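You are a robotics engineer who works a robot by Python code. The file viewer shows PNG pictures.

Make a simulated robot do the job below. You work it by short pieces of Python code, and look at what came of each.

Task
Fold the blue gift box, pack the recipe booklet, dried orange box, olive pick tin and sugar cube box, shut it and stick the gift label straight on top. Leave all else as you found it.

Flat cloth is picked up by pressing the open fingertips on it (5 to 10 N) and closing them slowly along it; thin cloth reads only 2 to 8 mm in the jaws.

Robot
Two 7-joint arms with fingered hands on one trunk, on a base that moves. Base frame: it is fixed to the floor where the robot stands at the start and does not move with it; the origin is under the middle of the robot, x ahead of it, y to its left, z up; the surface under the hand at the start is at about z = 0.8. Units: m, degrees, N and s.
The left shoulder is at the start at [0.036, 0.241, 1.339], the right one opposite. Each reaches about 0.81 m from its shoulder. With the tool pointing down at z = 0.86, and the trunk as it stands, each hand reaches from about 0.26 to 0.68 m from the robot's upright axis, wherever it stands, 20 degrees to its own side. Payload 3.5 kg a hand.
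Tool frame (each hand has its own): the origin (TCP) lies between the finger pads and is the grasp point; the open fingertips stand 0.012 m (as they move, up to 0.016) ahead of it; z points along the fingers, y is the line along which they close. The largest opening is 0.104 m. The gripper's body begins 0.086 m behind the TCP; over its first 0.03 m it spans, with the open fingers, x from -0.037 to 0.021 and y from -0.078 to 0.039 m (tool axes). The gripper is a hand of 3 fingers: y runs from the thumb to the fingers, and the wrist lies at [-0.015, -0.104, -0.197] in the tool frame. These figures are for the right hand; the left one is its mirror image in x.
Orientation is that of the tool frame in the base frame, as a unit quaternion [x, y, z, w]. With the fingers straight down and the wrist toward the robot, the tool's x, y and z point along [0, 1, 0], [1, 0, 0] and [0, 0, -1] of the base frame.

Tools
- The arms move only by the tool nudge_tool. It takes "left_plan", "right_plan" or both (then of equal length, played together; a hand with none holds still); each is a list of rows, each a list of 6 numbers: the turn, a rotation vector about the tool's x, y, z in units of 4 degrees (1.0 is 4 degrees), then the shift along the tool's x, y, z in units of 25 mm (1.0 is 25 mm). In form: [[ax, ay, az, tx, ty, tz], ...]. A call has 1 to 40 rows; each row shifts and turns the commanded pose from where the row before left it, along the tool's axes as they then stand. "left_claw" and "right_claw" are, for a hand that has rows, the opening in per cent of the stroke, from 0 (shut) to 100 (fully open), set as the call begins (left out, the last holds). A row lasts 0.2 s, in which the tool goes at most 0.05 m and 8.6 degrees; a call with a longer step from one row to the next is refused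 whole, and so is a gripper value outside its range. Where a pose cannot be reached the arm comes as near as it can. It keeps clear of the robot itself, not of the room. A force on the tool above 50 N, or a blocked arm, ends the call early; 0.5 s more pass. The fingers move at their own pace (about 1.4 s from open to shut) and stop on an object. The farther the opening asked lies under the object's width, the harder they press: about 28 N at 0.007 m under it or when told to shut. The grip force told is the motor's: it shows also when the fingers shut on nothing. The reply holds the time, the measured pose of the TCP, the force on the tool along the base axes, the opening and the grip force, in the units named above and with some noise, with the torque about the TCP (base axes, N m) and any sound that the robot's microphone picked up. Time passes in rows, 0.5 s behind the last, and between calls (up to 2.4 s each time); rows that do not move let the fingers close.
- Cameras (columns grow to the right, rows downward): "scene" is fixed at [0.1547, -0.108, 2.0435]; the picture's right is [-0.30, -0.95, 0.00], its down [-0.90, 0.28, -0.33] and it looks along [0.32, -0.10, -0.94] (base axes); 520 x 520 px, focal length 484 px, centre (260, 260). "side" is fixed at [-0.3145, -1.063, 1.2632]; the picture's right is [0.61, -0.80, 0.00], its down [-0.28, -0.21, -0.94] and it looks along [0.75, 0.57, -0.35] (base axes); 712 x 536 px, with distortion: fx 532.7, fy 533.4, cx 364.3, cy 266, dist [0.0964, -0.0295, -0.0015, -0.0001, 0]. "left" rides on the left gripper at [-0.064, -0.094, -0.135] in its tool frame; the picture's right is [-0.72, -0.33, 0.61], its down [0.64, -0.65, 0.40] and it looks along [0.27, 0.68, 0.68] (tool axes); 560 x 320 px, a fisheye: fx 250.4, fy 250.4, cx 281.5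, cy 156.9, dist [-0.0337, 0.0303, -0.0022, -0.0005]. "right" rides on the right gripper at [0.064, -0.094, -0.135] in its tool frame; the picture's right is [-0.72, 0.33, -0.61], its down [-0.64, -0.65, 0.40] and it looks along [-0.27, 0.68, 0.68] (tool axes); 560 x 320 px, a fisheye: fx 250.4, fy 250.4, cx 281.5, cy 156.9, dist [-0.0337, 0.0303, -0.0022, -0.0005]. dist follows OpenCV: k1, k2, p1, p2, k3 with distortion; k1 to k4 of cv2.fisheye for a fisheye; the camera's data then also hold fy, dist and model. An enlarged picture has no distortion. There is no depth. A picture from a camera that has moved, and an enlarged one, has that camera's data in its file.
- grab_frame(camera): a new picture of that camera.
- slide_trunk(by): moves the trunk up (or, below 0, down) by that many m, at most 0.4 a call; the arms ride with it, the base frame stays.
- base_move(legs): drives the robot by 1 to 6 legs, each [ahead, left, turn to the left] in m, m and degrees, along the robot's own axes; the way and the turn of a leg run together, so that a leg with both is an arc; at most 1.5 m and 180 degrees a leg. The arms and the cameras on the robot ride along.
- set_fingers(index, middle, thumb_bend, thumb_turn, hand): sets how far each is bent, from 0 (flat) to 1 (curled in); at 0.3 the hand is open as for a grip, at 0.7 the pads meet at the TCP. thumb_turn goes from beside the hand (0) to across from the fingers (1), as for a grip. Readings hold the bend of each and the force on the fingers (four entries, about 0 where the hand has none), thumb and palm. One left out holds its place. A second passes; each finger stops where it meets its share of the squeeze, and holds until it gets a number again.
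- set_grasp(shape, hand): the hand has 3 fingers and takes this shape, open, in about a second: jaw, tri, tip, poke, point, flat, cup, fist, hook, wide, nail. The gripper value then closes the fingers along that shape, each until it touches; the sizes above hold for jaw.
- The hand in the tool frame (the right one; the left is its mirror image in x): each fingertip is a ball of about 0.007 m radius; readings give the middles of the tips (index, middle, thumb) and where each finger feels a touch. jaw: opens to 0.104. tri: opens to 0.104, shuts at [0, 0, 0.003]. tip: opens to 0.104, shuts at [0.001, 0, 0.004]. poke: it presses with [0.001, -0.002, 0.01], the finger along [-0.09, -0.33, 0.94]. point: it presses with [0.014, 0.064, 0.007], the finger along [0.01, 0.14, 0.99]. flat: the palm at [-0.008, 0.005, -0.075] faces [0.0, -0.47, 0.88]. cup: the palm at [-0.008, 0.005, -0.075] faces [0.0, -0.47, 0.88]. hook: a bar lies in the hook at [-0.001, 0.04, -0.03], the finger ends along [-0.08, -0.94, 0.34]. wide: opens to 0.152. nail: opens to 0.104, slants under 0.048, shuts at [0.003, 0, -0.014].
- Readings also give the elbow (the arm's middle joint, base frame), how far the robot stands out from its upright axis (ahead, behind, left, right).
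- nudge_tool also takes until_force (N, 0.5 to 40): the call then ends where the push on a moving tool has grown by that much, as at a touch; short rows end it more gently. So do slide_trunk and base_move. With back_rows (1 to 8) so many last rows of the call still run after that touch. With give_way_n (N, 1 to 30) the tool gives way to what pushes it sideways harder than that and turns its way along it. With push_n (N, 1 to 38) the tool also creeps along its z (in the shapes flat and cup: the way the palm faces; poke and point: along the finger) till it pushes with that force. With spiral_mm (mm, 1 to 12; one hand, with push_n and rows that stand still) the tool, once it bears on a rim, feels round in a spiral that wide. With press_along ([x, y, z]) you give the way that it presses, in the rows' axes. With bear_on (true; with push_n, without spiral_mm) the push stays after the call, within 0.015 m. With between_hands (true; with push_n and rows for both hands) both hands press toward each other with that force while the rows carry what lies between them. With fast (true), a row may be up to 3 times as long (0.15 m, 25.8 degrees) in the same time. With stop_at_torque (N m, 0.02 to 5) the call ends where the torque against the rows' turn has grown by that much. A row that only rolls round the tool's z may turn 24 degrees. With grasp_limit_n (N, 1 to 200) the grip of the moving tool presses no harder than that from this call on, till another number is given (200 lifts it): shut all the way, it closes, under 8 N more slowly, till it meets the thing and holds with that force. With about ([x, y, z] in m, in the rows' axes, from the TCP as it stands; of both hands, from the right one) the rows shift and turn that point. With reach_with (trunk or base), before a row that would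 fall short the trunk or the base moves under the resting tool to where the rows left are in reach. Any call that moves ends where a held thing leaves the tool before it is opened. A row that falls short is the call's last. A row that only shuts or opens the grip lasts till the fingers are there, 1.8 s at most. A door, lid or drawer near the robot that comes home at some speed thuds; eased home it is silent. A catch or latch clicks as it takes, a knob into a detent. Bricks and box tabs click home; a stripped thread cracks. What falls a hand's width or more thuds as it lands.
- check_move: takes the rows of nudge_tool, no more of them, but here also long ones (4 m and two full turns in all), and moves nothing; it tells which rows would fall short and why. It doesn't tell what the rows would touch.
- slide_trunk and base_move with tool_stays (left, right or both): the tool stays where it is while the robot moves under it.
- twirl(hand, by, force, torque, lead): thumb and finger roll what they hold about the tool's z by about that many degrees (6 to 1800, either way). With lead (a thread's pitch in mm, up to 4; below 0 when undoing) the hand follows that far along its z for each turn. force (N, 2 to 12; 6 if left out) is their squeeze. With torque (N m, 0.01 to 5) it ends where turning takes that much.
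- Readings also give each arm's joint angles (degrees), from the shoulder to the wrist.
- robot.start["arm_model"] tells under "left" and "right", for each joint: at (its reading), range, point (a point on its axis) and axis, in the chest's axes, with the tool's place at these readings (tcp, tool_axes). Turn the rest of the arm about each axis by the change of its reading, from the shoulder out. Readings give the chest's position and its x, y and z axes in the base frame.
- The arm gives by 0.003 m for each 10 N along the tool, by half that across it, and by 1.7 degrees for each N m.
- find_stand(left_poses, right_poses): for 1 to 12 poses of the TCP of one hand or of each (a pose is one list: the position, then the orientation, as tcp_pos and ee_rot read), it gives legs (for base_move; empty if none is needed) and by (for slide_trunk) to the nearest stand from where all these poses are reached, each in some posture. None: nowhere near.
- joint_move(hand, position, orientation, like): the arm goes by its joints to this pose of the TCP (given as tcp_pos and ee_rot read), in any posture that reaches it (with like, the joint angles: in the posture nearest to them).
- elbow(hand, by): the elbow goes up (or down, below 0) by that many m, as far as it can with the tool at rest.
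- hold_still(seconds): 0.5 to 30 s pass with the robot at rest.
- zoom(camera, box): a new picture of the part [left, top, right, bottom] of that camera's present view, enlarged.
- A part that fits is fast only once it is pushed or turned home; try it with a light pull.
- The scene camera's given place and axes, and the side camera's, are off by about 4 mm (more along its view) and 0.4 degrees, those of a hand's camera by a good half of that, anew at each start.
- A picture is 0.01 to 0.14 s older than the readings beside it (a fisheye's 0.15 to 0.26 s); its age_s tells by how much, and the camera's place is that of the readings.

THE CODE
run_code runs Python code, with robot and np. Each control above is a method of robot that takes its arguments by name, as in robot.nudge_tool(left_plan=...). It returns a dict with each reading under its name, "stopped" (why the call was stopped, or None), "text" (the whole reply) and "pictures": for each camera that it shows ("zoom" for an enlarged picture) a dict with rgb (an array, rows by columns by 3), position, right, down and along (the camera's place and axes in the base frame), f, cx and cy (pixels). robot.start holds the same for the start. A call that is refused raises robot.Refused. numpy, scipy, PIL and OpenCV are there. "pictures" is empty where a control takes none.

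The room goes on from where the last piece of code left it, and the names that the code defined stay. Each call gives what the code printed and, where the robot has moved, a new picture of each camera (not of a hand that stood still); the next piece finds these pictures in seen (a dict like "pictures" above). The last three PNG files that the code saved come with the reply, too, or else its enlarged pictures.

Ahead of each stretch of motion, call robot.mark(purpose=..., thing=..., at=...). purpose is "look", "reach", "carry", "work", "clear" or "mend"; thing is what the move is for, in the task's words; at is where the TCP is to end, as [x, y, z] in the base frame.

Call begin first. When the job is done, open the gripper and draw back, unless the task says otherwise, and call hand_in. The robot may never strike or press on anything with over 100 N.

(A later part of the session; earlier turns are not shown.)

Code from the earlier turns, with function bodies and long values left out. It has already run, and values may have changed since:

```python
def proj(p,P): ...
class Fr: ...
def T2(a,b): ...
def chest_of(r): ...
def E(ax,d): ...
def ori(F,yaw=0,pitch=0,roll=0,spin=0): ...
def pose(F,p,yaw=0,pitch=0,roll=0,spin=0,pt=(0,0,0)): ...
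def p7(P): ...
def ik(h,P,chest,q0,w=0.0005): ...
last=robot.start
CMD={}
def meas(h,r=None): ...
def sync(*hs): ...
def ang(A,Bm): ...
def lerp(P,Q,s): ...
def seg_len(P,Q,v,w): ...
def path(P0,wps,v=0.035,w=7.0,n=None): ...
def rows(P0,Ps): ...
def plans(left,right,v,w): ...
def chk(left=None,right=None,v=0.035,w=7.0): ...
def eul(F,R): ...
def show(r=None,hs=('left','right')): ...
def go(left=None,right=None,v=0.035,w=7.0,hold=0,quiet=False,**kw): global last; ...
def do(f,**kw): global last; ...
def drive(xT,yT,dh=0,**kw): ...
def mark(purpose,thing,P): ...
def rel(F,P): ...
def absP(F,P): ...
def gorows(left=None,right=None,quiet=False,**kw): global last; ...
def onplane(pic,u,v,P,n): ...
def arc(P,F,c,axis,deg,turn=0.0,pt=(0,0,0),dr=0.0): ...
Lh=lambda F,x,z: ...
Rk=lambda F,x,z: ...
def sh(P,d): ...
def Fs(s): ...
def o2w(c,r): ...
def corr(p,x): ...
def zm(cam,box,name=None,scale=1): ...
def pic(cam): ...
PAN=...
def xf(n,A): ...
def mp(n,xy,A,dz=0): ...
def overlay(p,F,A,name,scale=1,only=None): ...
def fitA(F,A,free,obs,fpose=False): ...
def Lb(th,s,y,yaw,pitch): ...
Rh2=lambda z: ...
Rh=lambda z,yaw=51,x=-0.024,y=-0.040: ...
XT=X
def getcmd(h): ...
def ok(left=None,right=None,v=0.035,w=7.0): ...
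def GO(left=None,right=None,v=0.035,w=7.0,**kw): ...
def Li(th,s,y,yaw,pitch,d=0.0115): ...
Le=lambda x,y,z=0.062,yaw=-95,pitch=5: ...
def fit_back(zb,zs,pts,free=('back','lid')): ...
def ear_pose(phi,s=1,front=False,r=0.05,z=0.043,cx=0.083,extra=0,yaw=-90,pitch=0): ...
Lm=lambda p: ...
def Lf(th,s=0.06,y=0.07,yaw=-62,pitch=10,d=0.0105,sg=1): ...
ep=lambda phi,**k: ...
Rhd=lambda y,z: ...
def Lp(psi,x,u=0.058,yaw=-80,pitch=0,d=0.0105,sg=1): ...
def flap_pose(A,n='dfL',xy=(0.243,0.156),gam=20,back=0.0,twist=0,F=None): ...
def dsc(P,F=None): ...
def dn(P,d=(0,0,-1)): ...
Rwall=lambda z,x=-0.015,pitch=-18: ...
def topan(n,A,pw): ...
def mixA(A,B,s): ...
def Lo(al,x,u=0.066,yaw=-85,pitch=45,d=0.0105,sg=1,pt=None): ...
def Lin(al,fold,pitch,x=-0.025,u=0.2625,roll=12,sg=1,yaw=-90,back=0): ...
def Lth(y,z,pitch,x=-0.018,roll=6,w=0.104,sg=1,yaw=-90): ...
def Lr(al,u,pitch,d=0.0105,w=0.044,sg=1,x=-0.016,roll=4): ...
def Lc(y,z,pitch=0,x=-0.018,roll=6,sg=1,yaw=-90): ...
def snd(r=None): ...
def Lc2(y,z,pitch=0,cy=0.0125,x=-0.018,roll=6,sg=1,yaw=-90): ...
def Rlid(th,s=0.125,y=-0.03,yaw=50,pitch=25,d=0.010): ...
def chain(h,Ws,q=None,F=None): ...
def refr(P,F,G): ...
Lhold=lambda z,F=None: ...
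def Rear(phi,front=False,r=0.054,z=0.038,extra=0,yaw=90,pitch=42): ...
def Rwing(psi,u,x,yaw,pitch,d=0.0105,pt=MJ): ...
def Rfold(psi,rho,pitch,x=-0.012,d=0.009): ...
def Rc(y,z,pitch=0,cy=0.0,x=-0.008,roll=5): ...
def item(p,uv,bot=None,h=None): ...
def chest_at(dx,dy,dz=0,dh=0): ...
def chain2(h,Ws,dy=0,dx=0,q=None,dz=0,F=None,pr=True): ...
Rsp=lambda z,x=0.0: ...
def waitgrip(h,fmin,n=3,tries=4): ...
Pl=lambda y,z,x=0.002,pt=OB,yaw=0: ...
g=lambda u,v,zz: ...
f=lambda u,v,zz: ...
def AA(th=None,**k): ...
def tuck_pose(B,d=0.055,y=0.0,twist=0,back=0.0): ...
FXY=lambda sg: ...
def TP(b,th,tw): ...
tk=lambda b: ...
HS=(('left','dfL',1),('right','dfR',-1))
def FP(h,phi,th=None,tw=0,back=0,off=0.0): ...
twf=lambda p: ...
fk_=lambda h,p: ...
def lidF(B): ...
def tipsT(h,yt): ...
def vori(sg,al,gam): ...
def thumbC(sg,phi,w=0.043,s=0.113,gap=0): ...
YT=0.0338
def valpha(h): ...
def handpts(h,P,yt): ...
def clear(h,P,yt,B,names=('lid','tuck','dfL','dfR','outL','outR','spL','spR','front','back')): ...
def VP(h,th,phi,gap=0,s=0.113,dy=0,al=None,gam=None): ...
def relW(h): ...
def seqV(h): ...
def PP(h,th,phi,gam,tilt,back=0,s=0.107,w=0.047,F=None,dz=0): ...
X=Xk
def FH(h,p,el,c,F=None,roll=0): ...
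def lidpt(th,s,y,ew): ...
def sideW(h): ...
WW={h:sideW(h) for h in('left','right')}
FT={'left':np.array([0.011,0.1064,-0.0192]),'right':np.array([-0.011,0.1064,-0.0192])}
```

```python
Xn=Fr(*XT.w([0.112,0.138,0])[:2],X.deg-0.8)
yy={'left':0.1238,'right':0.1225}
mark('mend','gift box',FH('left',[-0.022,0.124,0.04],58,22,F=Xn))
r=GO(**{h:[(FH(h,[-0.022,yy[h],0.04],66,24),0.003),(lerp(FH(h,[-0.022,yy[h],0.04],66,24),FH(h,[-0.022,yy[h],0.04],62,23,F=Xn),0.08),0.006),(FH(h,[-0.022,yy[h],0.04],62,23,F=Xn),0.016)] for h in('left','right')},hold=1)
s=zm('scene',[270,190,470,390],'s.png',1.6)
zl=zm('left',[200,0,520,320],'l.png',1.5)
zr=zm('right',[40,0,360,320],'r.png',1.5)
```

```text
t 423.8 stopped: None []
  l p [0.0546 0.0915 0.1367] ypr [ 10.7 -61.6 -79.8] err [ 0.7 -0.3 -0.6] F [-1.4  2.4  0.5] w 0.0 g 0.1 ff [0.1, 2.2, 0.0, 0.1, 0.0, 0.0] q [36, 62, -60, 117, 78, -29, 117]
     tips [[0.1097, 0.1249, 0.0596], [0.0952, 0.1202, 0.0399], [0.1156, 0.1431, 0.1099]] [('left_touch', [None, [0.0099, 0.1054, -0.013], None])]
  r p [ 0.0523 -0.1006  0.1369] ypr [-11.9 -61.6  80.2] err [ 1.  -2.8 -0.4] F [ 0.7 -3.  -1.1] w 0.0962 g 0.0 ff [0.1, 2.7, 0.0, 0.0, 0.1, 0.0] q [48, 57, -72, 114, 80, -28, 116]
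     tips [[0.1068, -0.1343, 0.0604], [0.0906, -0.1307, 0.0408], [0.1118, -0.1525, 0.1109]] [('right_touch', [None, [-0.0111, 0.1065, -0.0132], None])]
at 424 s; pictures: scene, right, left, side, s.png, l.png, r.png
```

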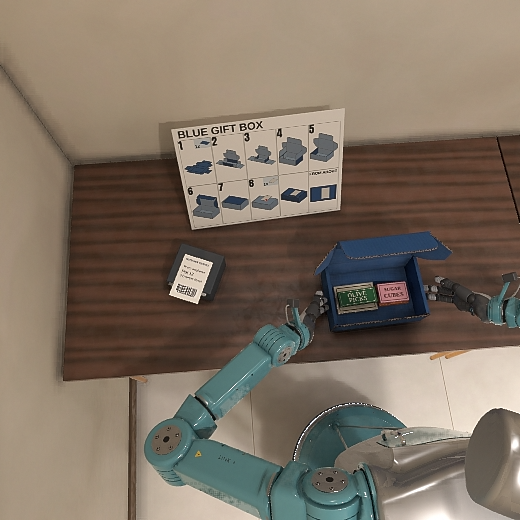

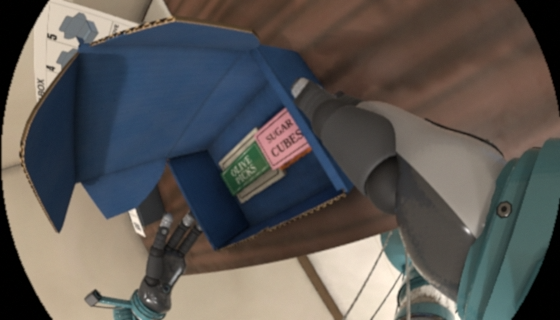

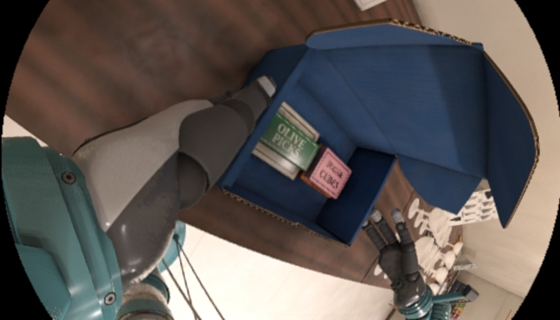

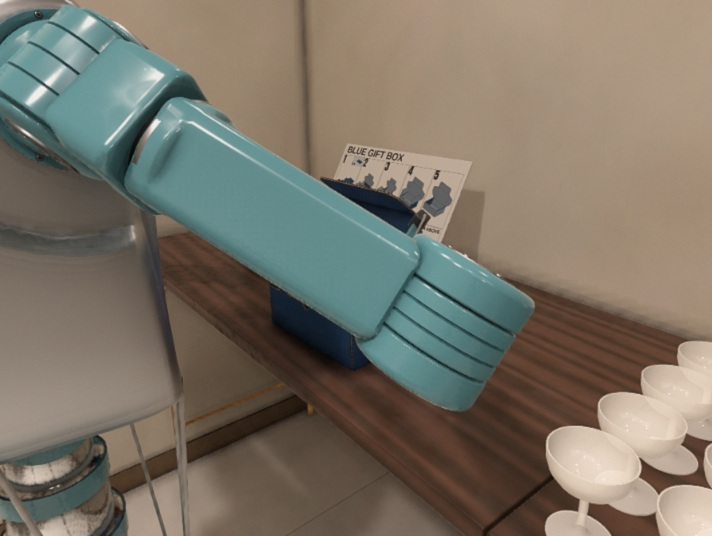

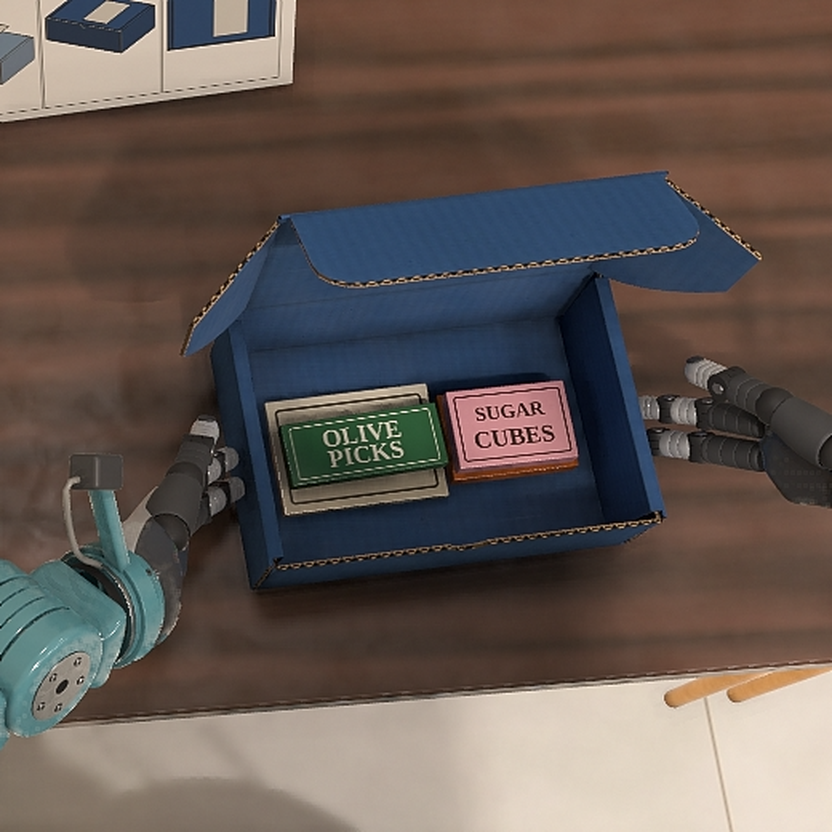

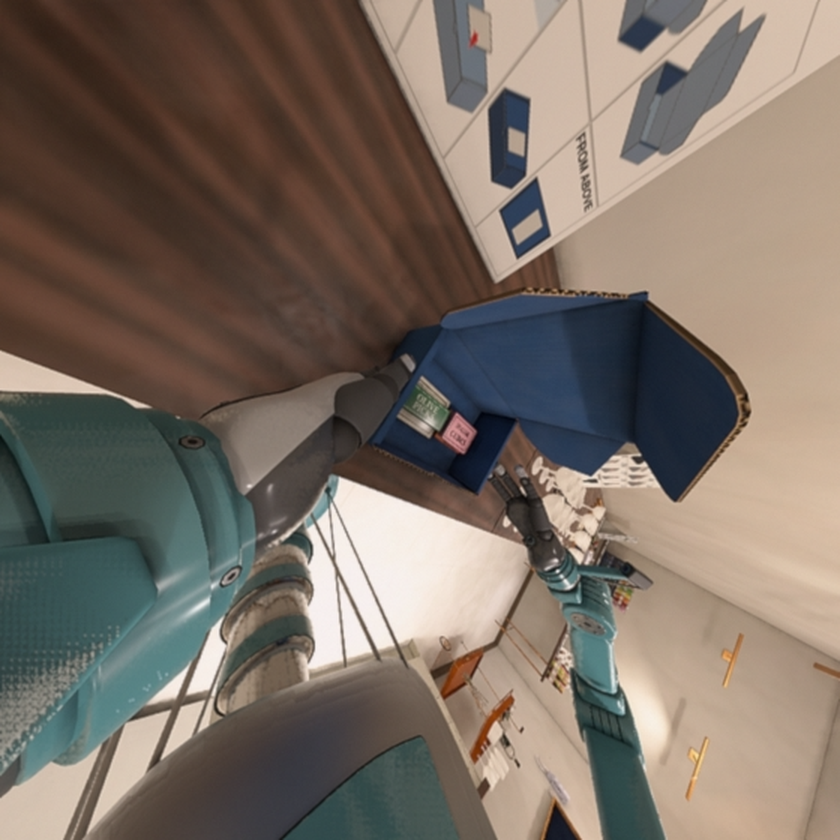

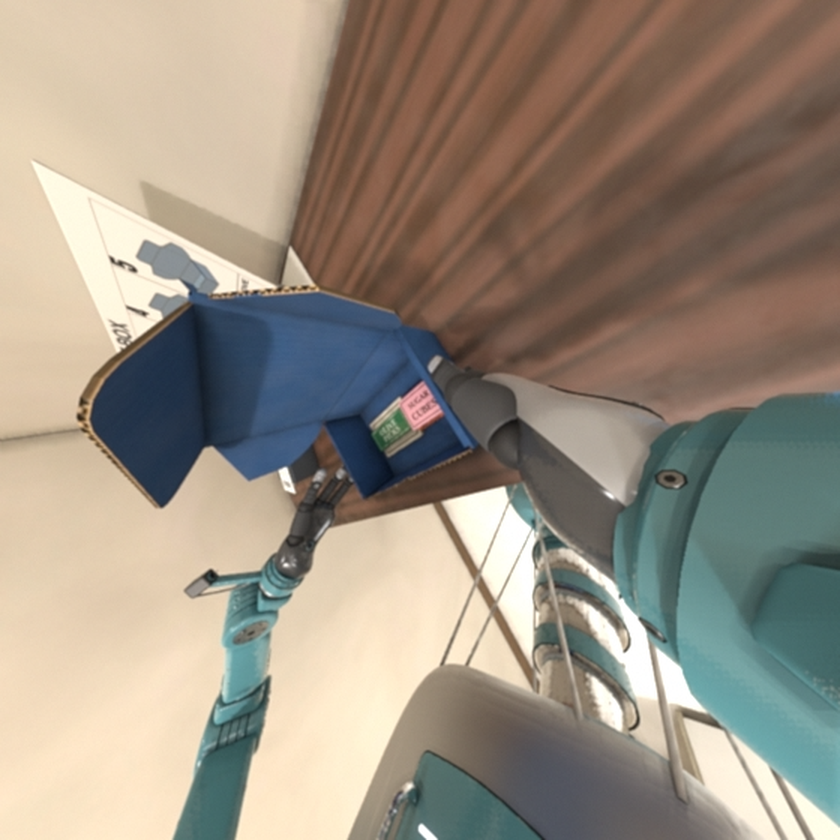

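```python
obs=[(s,1.6,'front',(-0.158,0.1165),(277,567)),(s,1.6,'front',(-0.158,-0.1165),(656,517)),(s,1.6,'front',(-0.078,0.1165),(253,589)),(s,1.6,'dfL',(0.2775,0.179),(188,356)),(s,1.6,'dfR',(0.2775,-0.179),(759,260)),(s,1.6,'dfR',(0.223,-0.179),(727,291)),
(s,1.6,'lid',(0.309,0.1085),(284,219)),(s,1.6,'lid',(0.157,-0.1085),(595,273)),(s,1.6,'lid',(0.157,0.1085),(243,320)),
(zl,1.5,'lid',(0.309,0.1085),(643,299)),(zl,1.5,'dfL',(0.2775,0.179),(524,293)),(zl,1.5,'dfR',(0.2775,-0.179),(591,474)),(zl,1.5,'lid',(0.157,-0.1085),(515,418)),(zl,1.5,'front',(-0.158,-0.1165),(477,491)),
(zr,1.5,'lid',(0.309,-0.1085),(194,298)),(zr,1.5,'dfR',(0.2775,-0.179),(313,290)),(zr,1.5,'dfL',(0.2775,0.179),(249,479)),(zr,1.5,'lid',(0.157,0.1085),(323,423)),(zr,1.5,'front',(-0.158,0.1165),(364,497))]
X2,A2=fitA(Xn,AA(2,df=41),['lid','back','dfL','dfR'],obs,True)
print(XT.l(X2.w([0,0,0])),X2.deg-XT.deg,A2['back']+A2['lid']-90)
overlay(s,X2,A2,'s.png',1.6,only=['lid','tuck','dfL','dfR','front','spL','spR'])
for h in('left','right'):
    P,R=meas(h);print(X2.l(P+R@np.array(last[h+'_touch'][1])),X2.l(CMD[h][0]+CMD[h][1]@FT[h]))
```

```text
{'lid': np.float64(-4.3), 'back': np.float64(93.3), 'dfL': np.float64(41.6), 'dfR': np.float64(38.6)} [1.9 0.1 1.2] res mm [1.  3.6 2.2 8.5 0.9 1.1 6.9 7.2 1.6 3.7 1.5 7.8 1.9 8.3 1.7 2.4 5.9 4.3
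 2.9]
[0.11389771 0.13820832 0.        ] 3.6527721658930528 -1.0163702980823786
[-0.02019502  0.11842714  0.04047536] [-0.02139683  0.12413315  0.03999933]
[-0.02515443 -0.11953741  0.03911516] [-0.02638429 -0.12211634  0.03999939]
at 424 s; pictures: s.png
```

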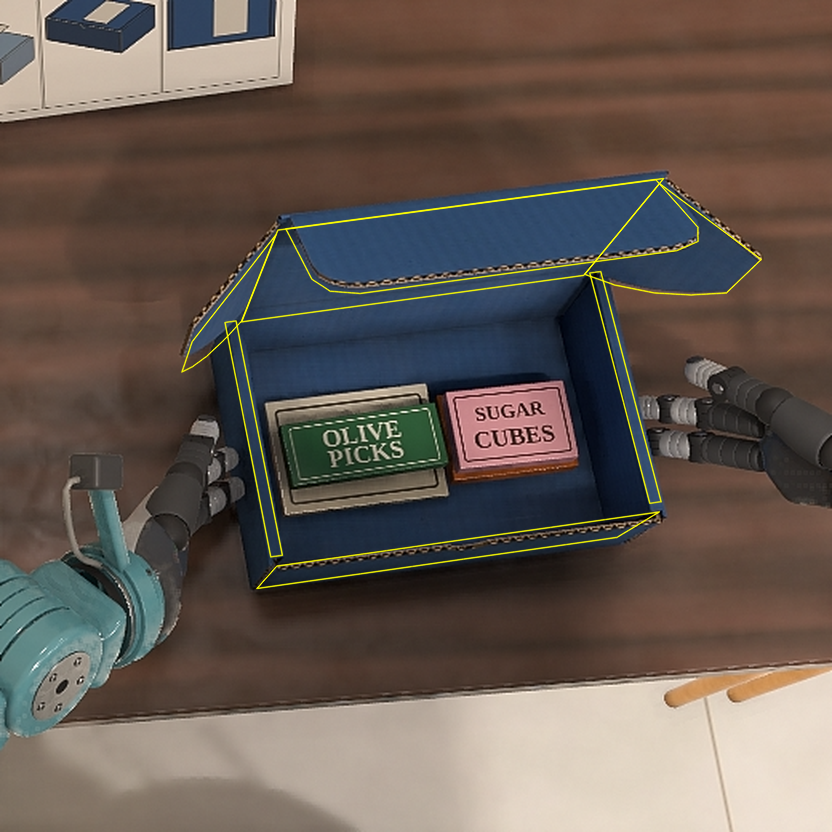

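```python
o2=[o for o in obs if o[4] not in[(188,356),(595,273),(591,474),(477,491),(249,479)]]+[(s,1.6,'dfL',(0.223,0.179),(186,356))]
X2,A2=fitA(Xn,AA(0,df=41),['lid','back','dfL','dfR'],o2,True)
print(XT.l(X2.w([0,0,0])),X2.deg-XT.deg,A2['back']+A2['lid']-90)
overlay(s,X2,A2,'s.png',1.6,only=['lid','tuck','dfL','dfR','front','spL','spR'])
for h in('left','right'):
    P,R=meas(h);print(X2.l(P+R@np.array(last[h+'_touch'][1])),X2.l(CMD[h][0]+CMD[h][1]@FT[h]))
```

```text
{'lid': np.float64(-3.7), 'back': np.float64(91.9), 'dfL': np.float64(40.9), 'dfR': np.float64(39.7)} [-0.2 -0.4  0.6] res mm [0.7 1.9 2.  1.4 2.4 4.  0.4 4.8 1.6 2.7 2.6 1.9 5.6 2.6 6.4]
[0.11184314 0.13754763 0.        ] 3.0477884587248827 -1.8067501281764038
[-0.01935755  0.11875782  0.04047536] [-0.02061954  0.12445083  0.03999933]
[-0.02180407 -0.11924583  0.03911516] [-0.02300663 -0.1218376   0.03999939]
at 424 s; pictures: s.png
```

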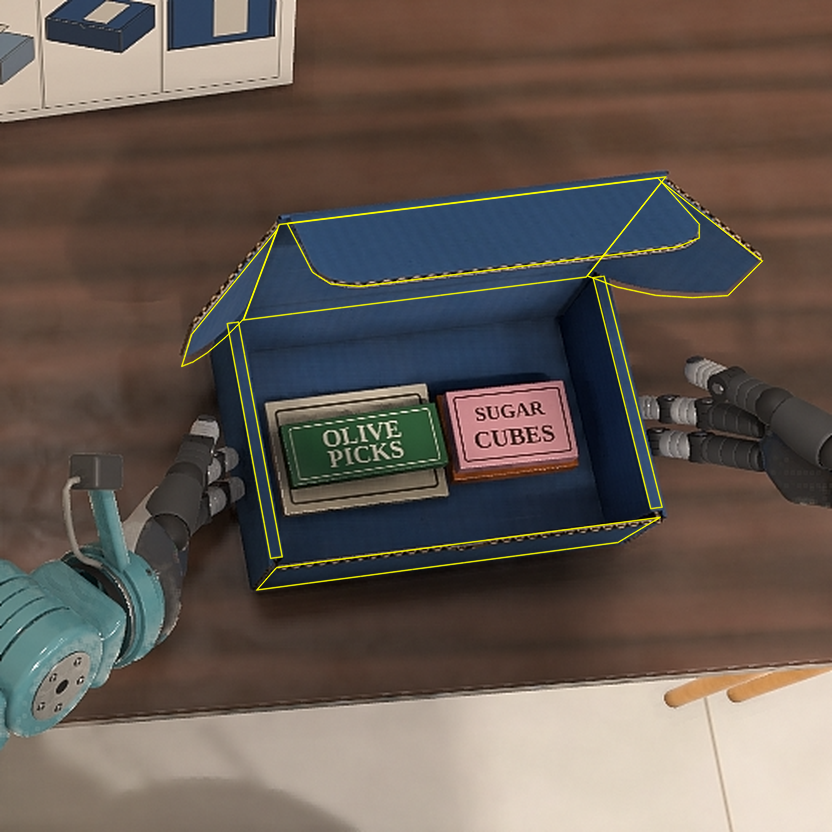

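```python
X=X2;FR=X;A=A2;th0=A['back']+A['lid']-90
CO={'left':0.001,'right':0.0033}
def tipL(phi):
    p=np.radians(phi)
    if phi<=82: return 0.1085+0.0705*np.cos(p)+0.003*np.sin(p)+0.0075-0.0048,0.0705*np.sin(p)-0.003*np.cos(p)-0.032
    return 0.1085+0.038*np.cos(p)+0.0093*np.sin(p),0.038*np.sin(p)-0.0093*np.cos(p)-0.0005
def FL(h,th,phi,el=22,c=8,gap=0,s=0.098,dy=0):
    y,ew=tipL(phi);return FH(h,lidpt(th,s,y+gap-CO[h]*(gap==0)+dy,ew),el,c,roll=-12)
def foldW(h):
    c0=CMD[h];sg=1 if h=='left' else -1
    return [(sh(c0,X.R@[0,sg*0.012,0.002]),0.012),FH(h,[-0.005,0.185,0.105],42,15,roll=-6),FL(h,th0,41,gap=0.016),(FL(h,th0,41,gap=0.002),0.008)]+[(FL(h,th0,p),0.007) for p in(48,55,62,69,76,82,89,95,101)]
WW={h:foldW(h) for h in('left','right')}
chain('left',WW['left'][:4]+WW['left'][-1:]+[FL('left',25,101,24,13),FL('left',58,101,26,16)],F=XT)
chain('right',WW['right'][:4]+WW['right'][-1:]+[FL('right',25,101,24,13),FL('right',58,101,26,16)],F=XT)
for P in path(CMD['left'],WW['left'][:4],0.035,7.5):
    print([X.l(P[0]+P[1]@np.array(t)).round(3).tolist() for t in last['left_fingertips']])
print([mp('dfL',q,A).round(3).tolist() for q in PAN['dfL'][3]])
print(ok(left=WW['left'],right=WW['right']))
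```

```text
[0.046 0.243 0.139] [ 36.  64. -60. 117.  84. -28. 112.] 0.0 0.0 [[-0.23, 0.62, 0.31], [-0.03, 0.43, 0.24]]
[0.038 0.278 0.185] [  1.  65. -25. 132.  45. -25. 132.] 0.0 0.0 [[-0.3, 0.62, 0.3], [-0.1, 0.44, 0.26]]
[0.094 0.269 0.237] [  1.  45. -17. 131.  24. -29. 131.] 0.0 0.0 [[-0.31, 0.56, 0.21], [-0.08, 0.4, 0.26]]
[0.095 0.255 0.237] [  2.  42. -19. 131.  22. -31. 130.] 0.0 0.0 [[-0.3, 0.55, 0.2], [-0.08, 0.39, 0.26]]
[0.072 0.194 0.238] [  2.  29. -25. 135.  10. -40. 129.] 0.0 0.0 [[-0.31, 0.49, 0.17], [-0.11, 0.33, 0.26]]
[0.029 0.2   0.215] [ -7.  37. -24. 137.  13. -31. 130.] 0.0 0.0 [[-0.35, 0.53, 0.19], [-0.14, 0.35, 0.24]]
[0.002 0.204 0.166] [-13.  40. -26. 131.  14. -18. 129.] 0.0 0.0 [[-0.37, 0.54, 0.2], [-0.15, 0.36, 0.19]]
[0.056 0.029 0.139] [ 48.  59. -71. 114.  85. -28. 112.] 0.0 0.0 [[-0.18, -0.37, 0.31], [-0.01, -0.16, 0.24]]
[ 0.053 -0.01   0.185] [ 23.  66. -47. 128.  47. -23. 134.] 0.0 0.0 [[-0.25, -0.39, 0.31], [-0.07, -0.18, 0.26]]
[0.108 0.005 0.237] [ 14.  47. -30. 126.  22. -27. 136.] 0.0 0.0 [[-0.26, -0.34, 0.23], [-0.05, -0.15, 0.26]]
[0.108 0.019 0.237] [ 14.  44. -31. 127.  20. -29. 136.] 0.0 0.0 [[-0.25, -0.32, 0.22], [-0.05, -0.13, 0.26]]
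[0.078 0.079 0.238] [ 12.  33. -35. 131.   9. -39. 135.] 0.0 0.0 [[-0.26, -0.27, 0.18], [-0.08, -0.07, 0.26]]
[0.036 0.069 0.215] [  4.  40. -35. 134.  11. -30. 136.] 0.0 0.0 [[-0.29, -0.31, 0.19], [-0.11, -0.1, 0.24]]
[0.009 0.062 0.166] [ -2.  43. -37. 128.  11. -18. 135.] 0.0 0.0 [[-0.32, -0.32, 0.2], [-0.13, -0.11, 0.19]]
[[-0.005, 0.14, 0.062], [-0.02, 0.135, 0.042], [0.001, 0.159, 0.112]]
[[-0.002, 0.156, 0.082], [-0.014, 0.151, 0.061], [-0.002, 0.174, 0.132]]
[[0.001, 0.173, 0.104], [-0.009, 0.167, 0.082], [-0.005, 0.19, 0.155]]
[[0.002, 0.189, 0.127], [-0.004, 0.184, 0.104], [-0.01, 0.205, 0.177]]
[[0.022, 0.19, 0.151], [0.018, 0.184, 0.128], [0.004, 0.205, 0.199]]
[[0.043, 0.19, 0.176], [0.042, 0.183, 0.152], [0.019, 0.204, 0.222]]
[[0.063, 0.189, 0.201], [0.065, 0.183, 0.177], [0.033, 0.203, 0.244]]
[[0.065, 0.183, 0.204], [0.067, 0.176, 0.18], [0.034, 0.196, 0.246]]
[[0.065, 0.175, 0.204], [0.067, 0.169, 0.18], [0.034, 0.188, 0.246]]
[[0.075, 0.108, 0.083], [0.064, 0.122, 0.089], [0.05, 0.138, 0.105], [0.04, 0.151, 0.125], [0.031, 0.162, 0.148], [0.033, 0.162, 0.203], [0.08, 0.108, 0.226]]
True
at 424 s; pictures: scene, side
```

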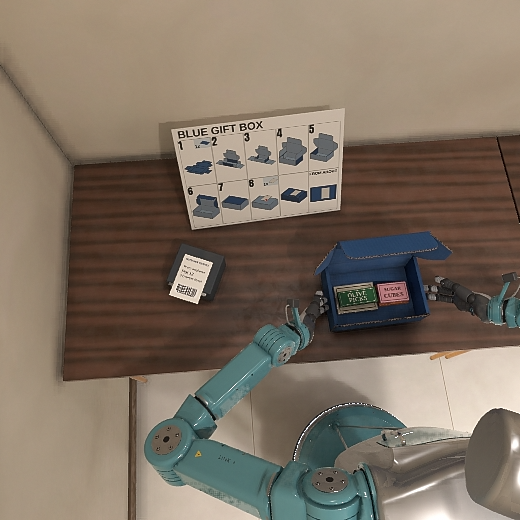

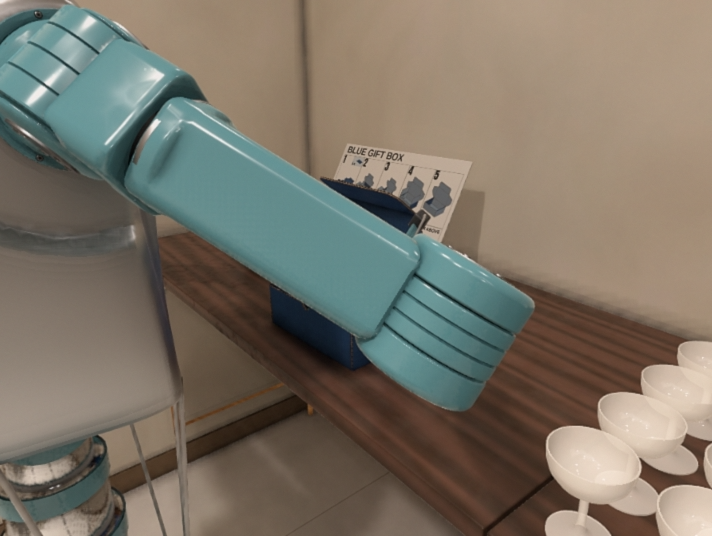

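```python
mark('work','dust flaps of the gift box',WW['left'][-1][0])
r=GO(left=WW['left'][:8],right=WW['right'][:8],w=7.5,hold=1)
B=AA(df=69)
s=zm('scene',[270,190,470,390]);overlay(s,X,B,'s.png',1.6,only=['lid','tuck','dfL','dfR','front','spL','spR'])
zl=zm('left',[170,0,390,220]);overlay(zl,X,B,'l.png',1.5,only=['dfL','spL'])
zr=zm('right',[170,0,390,220]);overlay(zr,X,B,'r.png',1.5,only=['dfR','spR'])
```

```text
t 427.3 stopped: None []
  l p [-0.0317  0.0875  0.2359] ypr [ 21.7 -26.4 -92.6] err [-0.5 -0.1 -1.7] F [0.3 0.9 0.2] w 0.0 g 0.1 ff [0.1, 0.9, 0.0, 0.1, 0.1, 0.0] q [5, 43, -28, 135, 6, -35, 145]
     tips [[0.0436, 0.1451, 0.2028], [0.0449, 0.1381, 0.1778], [0.0132, 0.1582, 0.2452]] [('left_touch', [None, [0.0137, 0.0858, -0.0314], None])]
  r p [-0.0316 -0.0852  0.2378] ypr [-21.4 -25.9  92.7] err [-0.5  0.   0.2] F [ 0.1 -1.  -0.5] w 0.0962 g 0.0 ff [0.1, 0.6, 0.0, 0.0, 0.0, 0.1] q [16, 43, -38, 131, 7, -34, 147]
     tips [[0.0444, -0.1416, 0.2061], [0.0463, -0.1359, 0.1808], [0.0136, -0.1551, 0.2466]] [('right_touch', [None, [-0.0128, 0.0794, -0.0316], None])]
at 428 s; pictures: scene, right, left, side, s.png, l.png, r.png
```

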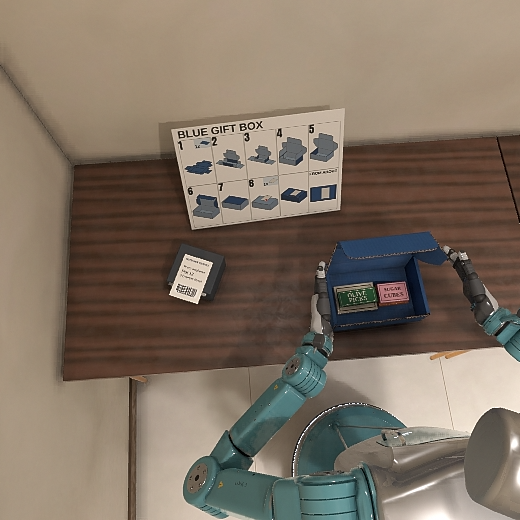

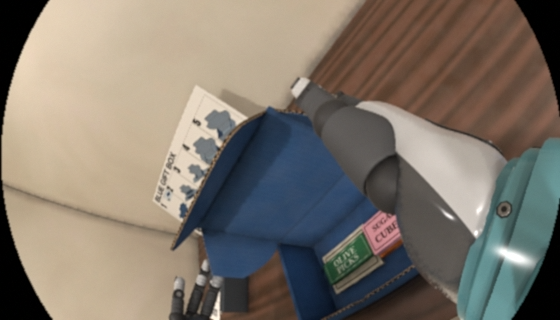

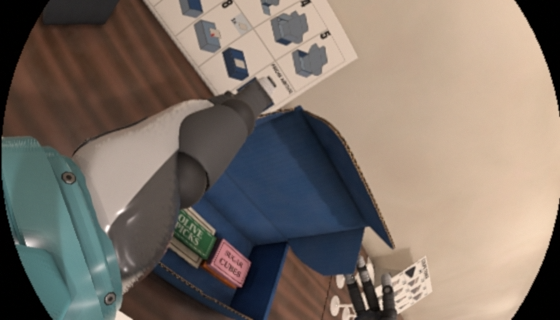

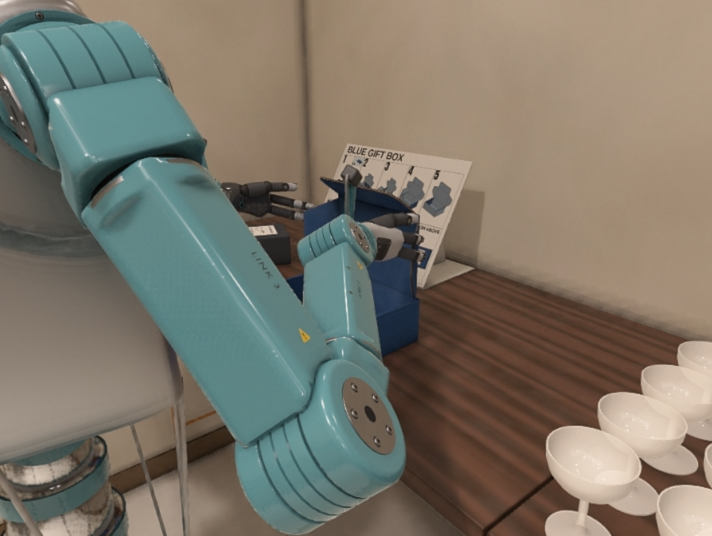

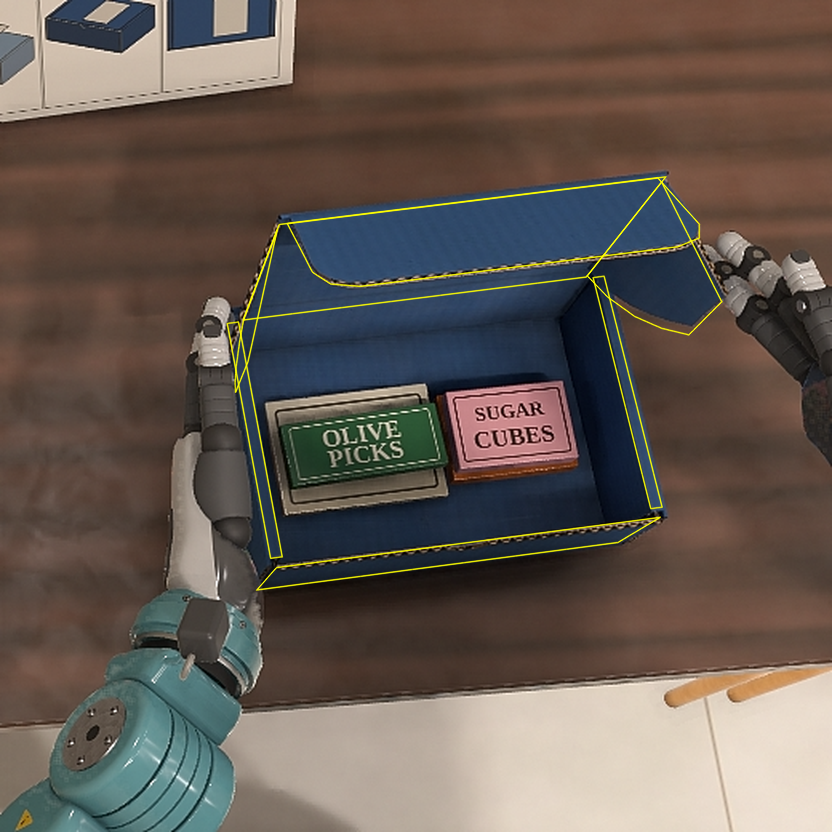

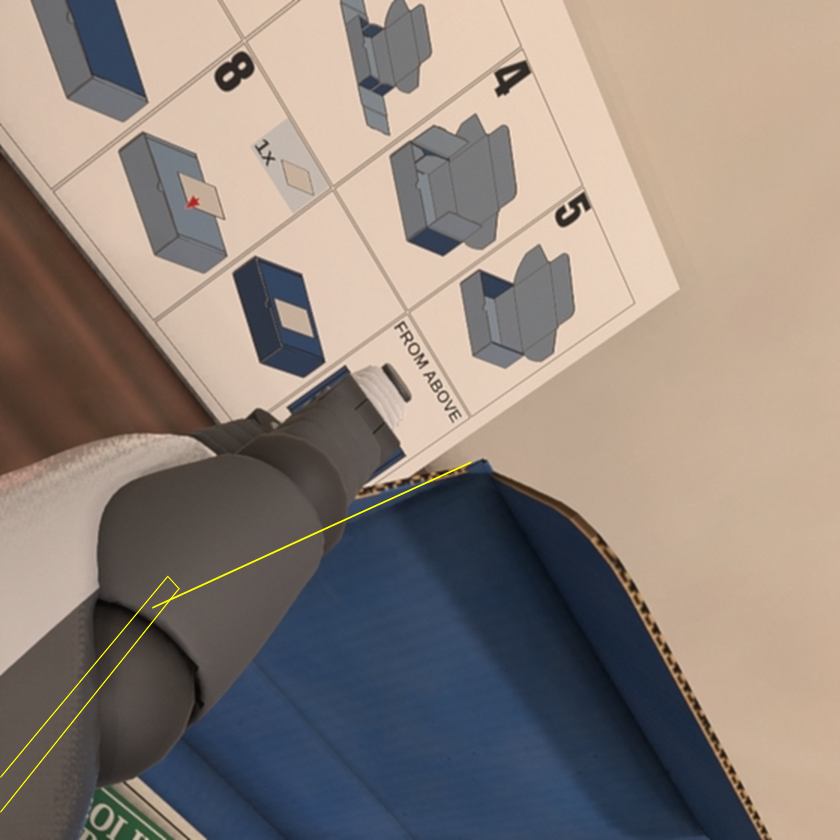

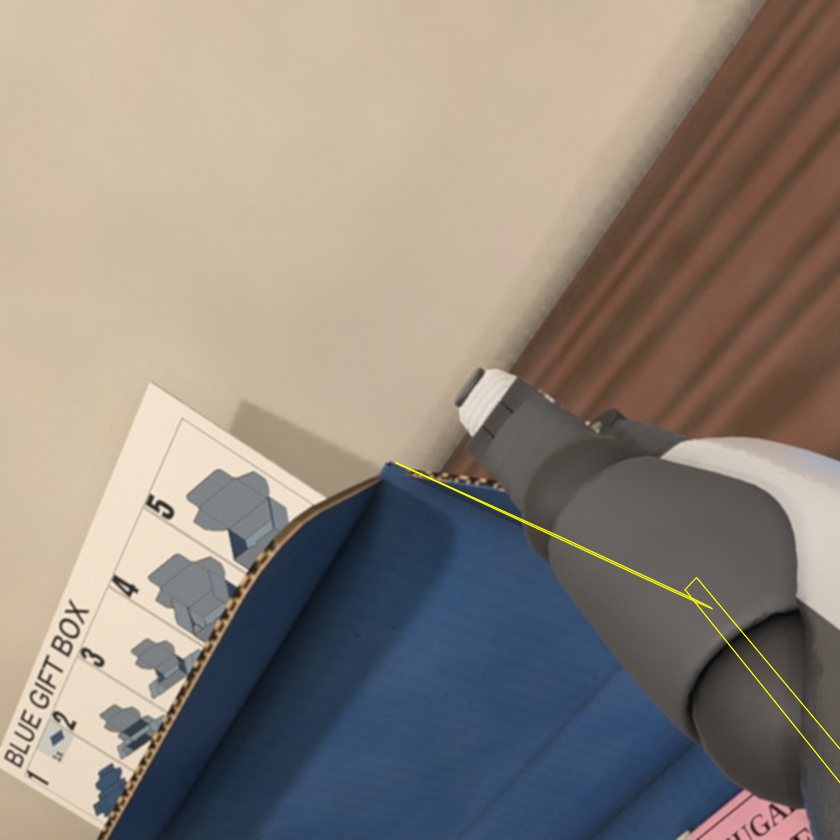

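```python
elf=lambda t:np.interp(t,[th0,58],[22,27]);cf=lambda t:np.interp(t,[th0,25,58],[8,13,16])
CL=lambda h,t,p=101,**k:FL(h,t,p,elf(t),cf(t),**k)
r=GO(**{h:WW[h][8:]+[(CL(h,t),0.008) for t in(4,9,13)] for h in('left','right')},hold=1)
B=AA(13,df=99)
s=zm('scene',[270,190,470,390]);overlay(s,X,B,'s.png',1.6,only=['lid','tuck','dfL','dfR','front','spL','spR'])
zl=zm('left',[230,160,390,320]);overlay(zl,X,B,'l.png',1.5,only=['dfR','spR'])
zr=zm('right',[170,160,330,320]);overlay(zr,X,B,'r.png',1.5,only=['dfL','spL'])
```

```text
t 430.0 stopped: None []
  l p [-0.0608  0.0615  0.2281] ypr [ 19.3 -27.7 -93.2] err [ 1.2 -1.7  0.1] F [-0.1  1.5 -0.7] w 0.0 g 0.2 ff [0.1, 2.1, 0.0, 0.0, 0.0, 0.0] q [1, 40, -31, 137, 3, -35, 143]
     tips [[0.016, 0.1156, 0.1927], [0.0161, 0.1046, 0.1691], [-0.0131, 0.1306, 0.2353]] [('left_touch', [None, [0.0123, 0.1029, -0.0116], None])]
  r p [-0.0606 -0.0599  0.2267] ypr [-19.2 -27.5  93. ] err [ 1.4  1.  -1.3] F [ 0.8 -1.4  1. ] w 0.0 g 0.1 ff [0.0, 1.8, 0.0, 0.1, 0.1, 0.0] q [12, 41, -41, 134, 3, -35, 147]
     tips [[0.0175, -0.1131, 0.1912], [0.0169, -0.1061, 0.1668], [-0.0128, -0.1282, 0.2334]] [('right_touch', [None, [-0.0116, 0.1054, -0.0133], None])]
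at 430 s; pictures: scene, right, left, side, s.png, l.png, r.png
```

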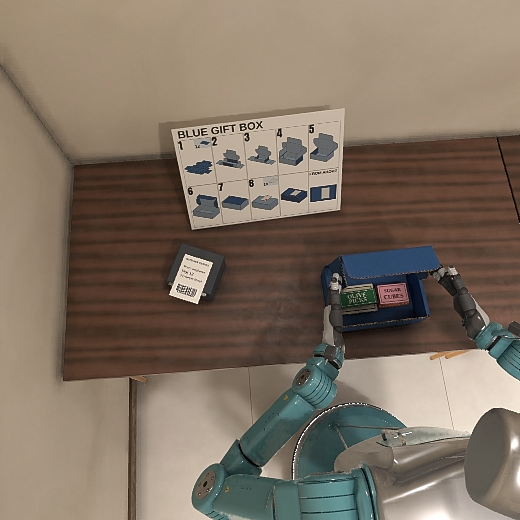

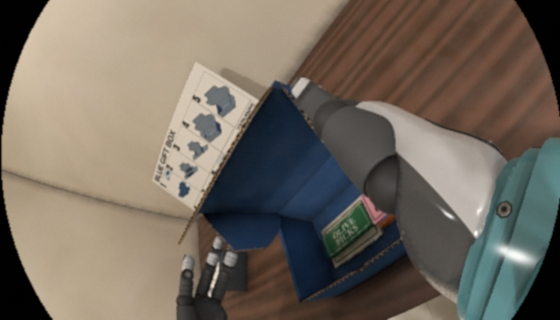

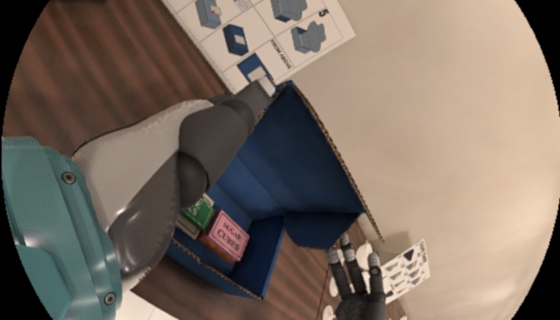

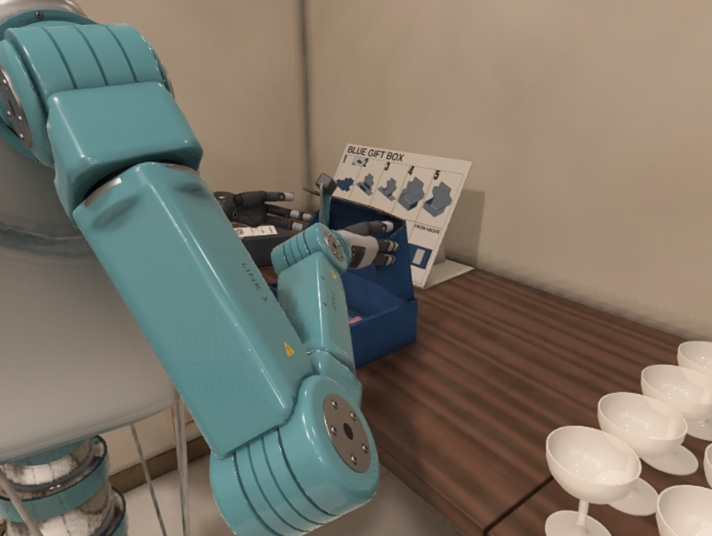

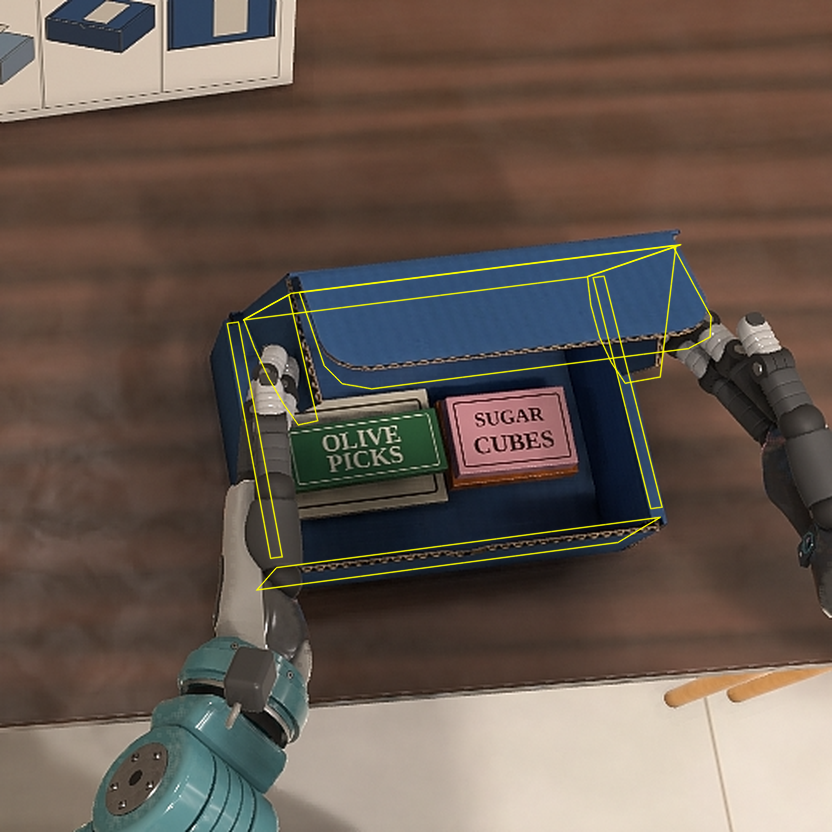

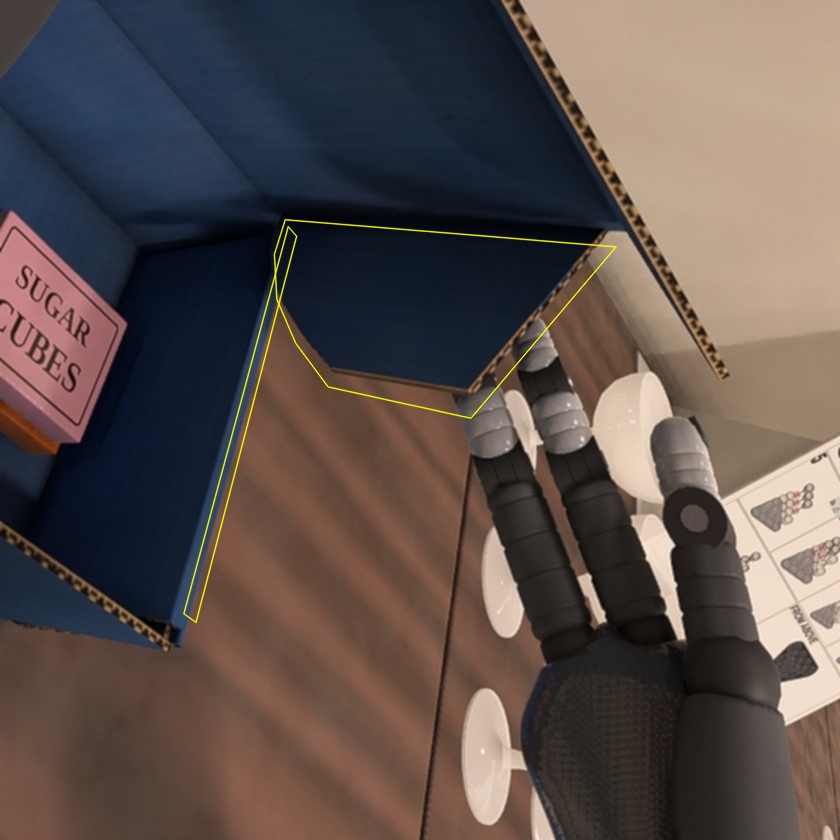

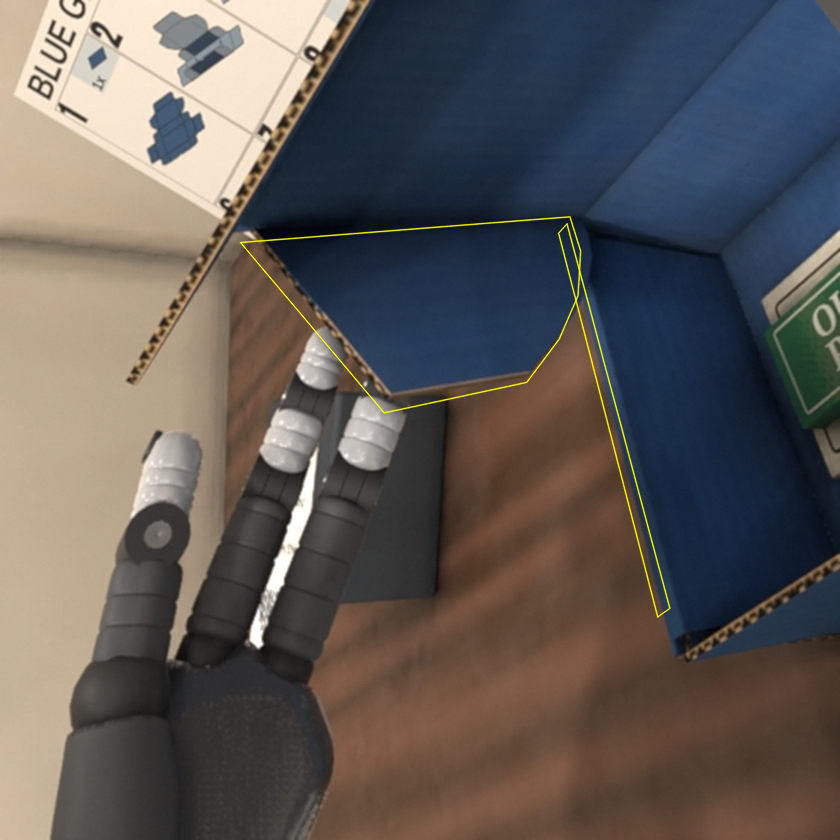

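```python
obs=[(s,1.6,'front',(-0.158,-0.1165),(658,523)),(s,1.6,'lid',(0.309,0.1085),(293,278)),(s,1.6,'lid',(0.309,-0.1085),(676,236)),(s,1.6,'dfL',(0.2775,0.179),(320,403)),(s,1.6,'dfR',(0.2775,-0.179),(659,364)),(s,1.6,'outL',(0.079,0.119),(211,360)),
(zl,1.5,'dfR',(0.2775,-0.179),(468,388)),(zl,1.5,'dfR',(0.223,-0.179),(333,366)),(zl,1.5,'dfR',(0.302,-0.1085),(601,232)),(zl,1.5,'front',(-0.158,-0.1165),(172,642)),(zl,1.5,'lid',(0.157,-0.1085),(277,217)),
(zr,1.5,'dfL',(0.2775,0.179),(394,391)),(zr,1.5,'dfL',(0.223,0.179),(529,370)),(zr,1.5,'dfL',(0.302,0.1085),(260,234)),(zr,1.5,'front',(-0.158,0.1165),(684,653)),(zr,1.5,'lid',(0.157,0.1085),(583,218))]
X2,A2=fitA(X,AA(8,df=100),['lid','back','dfL','dfR'],obs,True)
print(A2['back']+A2['lid']-90)
for h,n,sg in HS:
    P,R=meas(h);Rm,t=xf(n,A2);print(((X2.l(P+R@np.array(last[h+'_touch'][1]))-t)@Rm-[0.157,sg*0.1085,0]).round(4))
overlay(s,X2,A2,'s.png',1.6,only=['lid','tuck','dfL','dfR','front','spL','spR'])
overlay(zl,X2,A2,'l.png',1.5,only=['dfR','spR']);overlay(zr,X2,A2,'r.png',1.5,only=['dfL','spL'])
```

```text
{'lid': np.float64(15.7), 'back': np.float64(86.4), 'dfL': np.float64(102.0), 'dfR': np.float64(100.9)} [-4.2 -0.2  0.3] res mm [2.2 4.  1.4 4.2 2.9 0.8 2.8 1.4 4.9 4.4 3.4 3.3 2.1 6.9 3.3 5.7]
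12.157067631156579
[ 0.0992  0.0432 -0.0005]
[ 0.0972 -0.0422 -0.0001]
at 430 s; pictures: s.png, l.png, r.png
```

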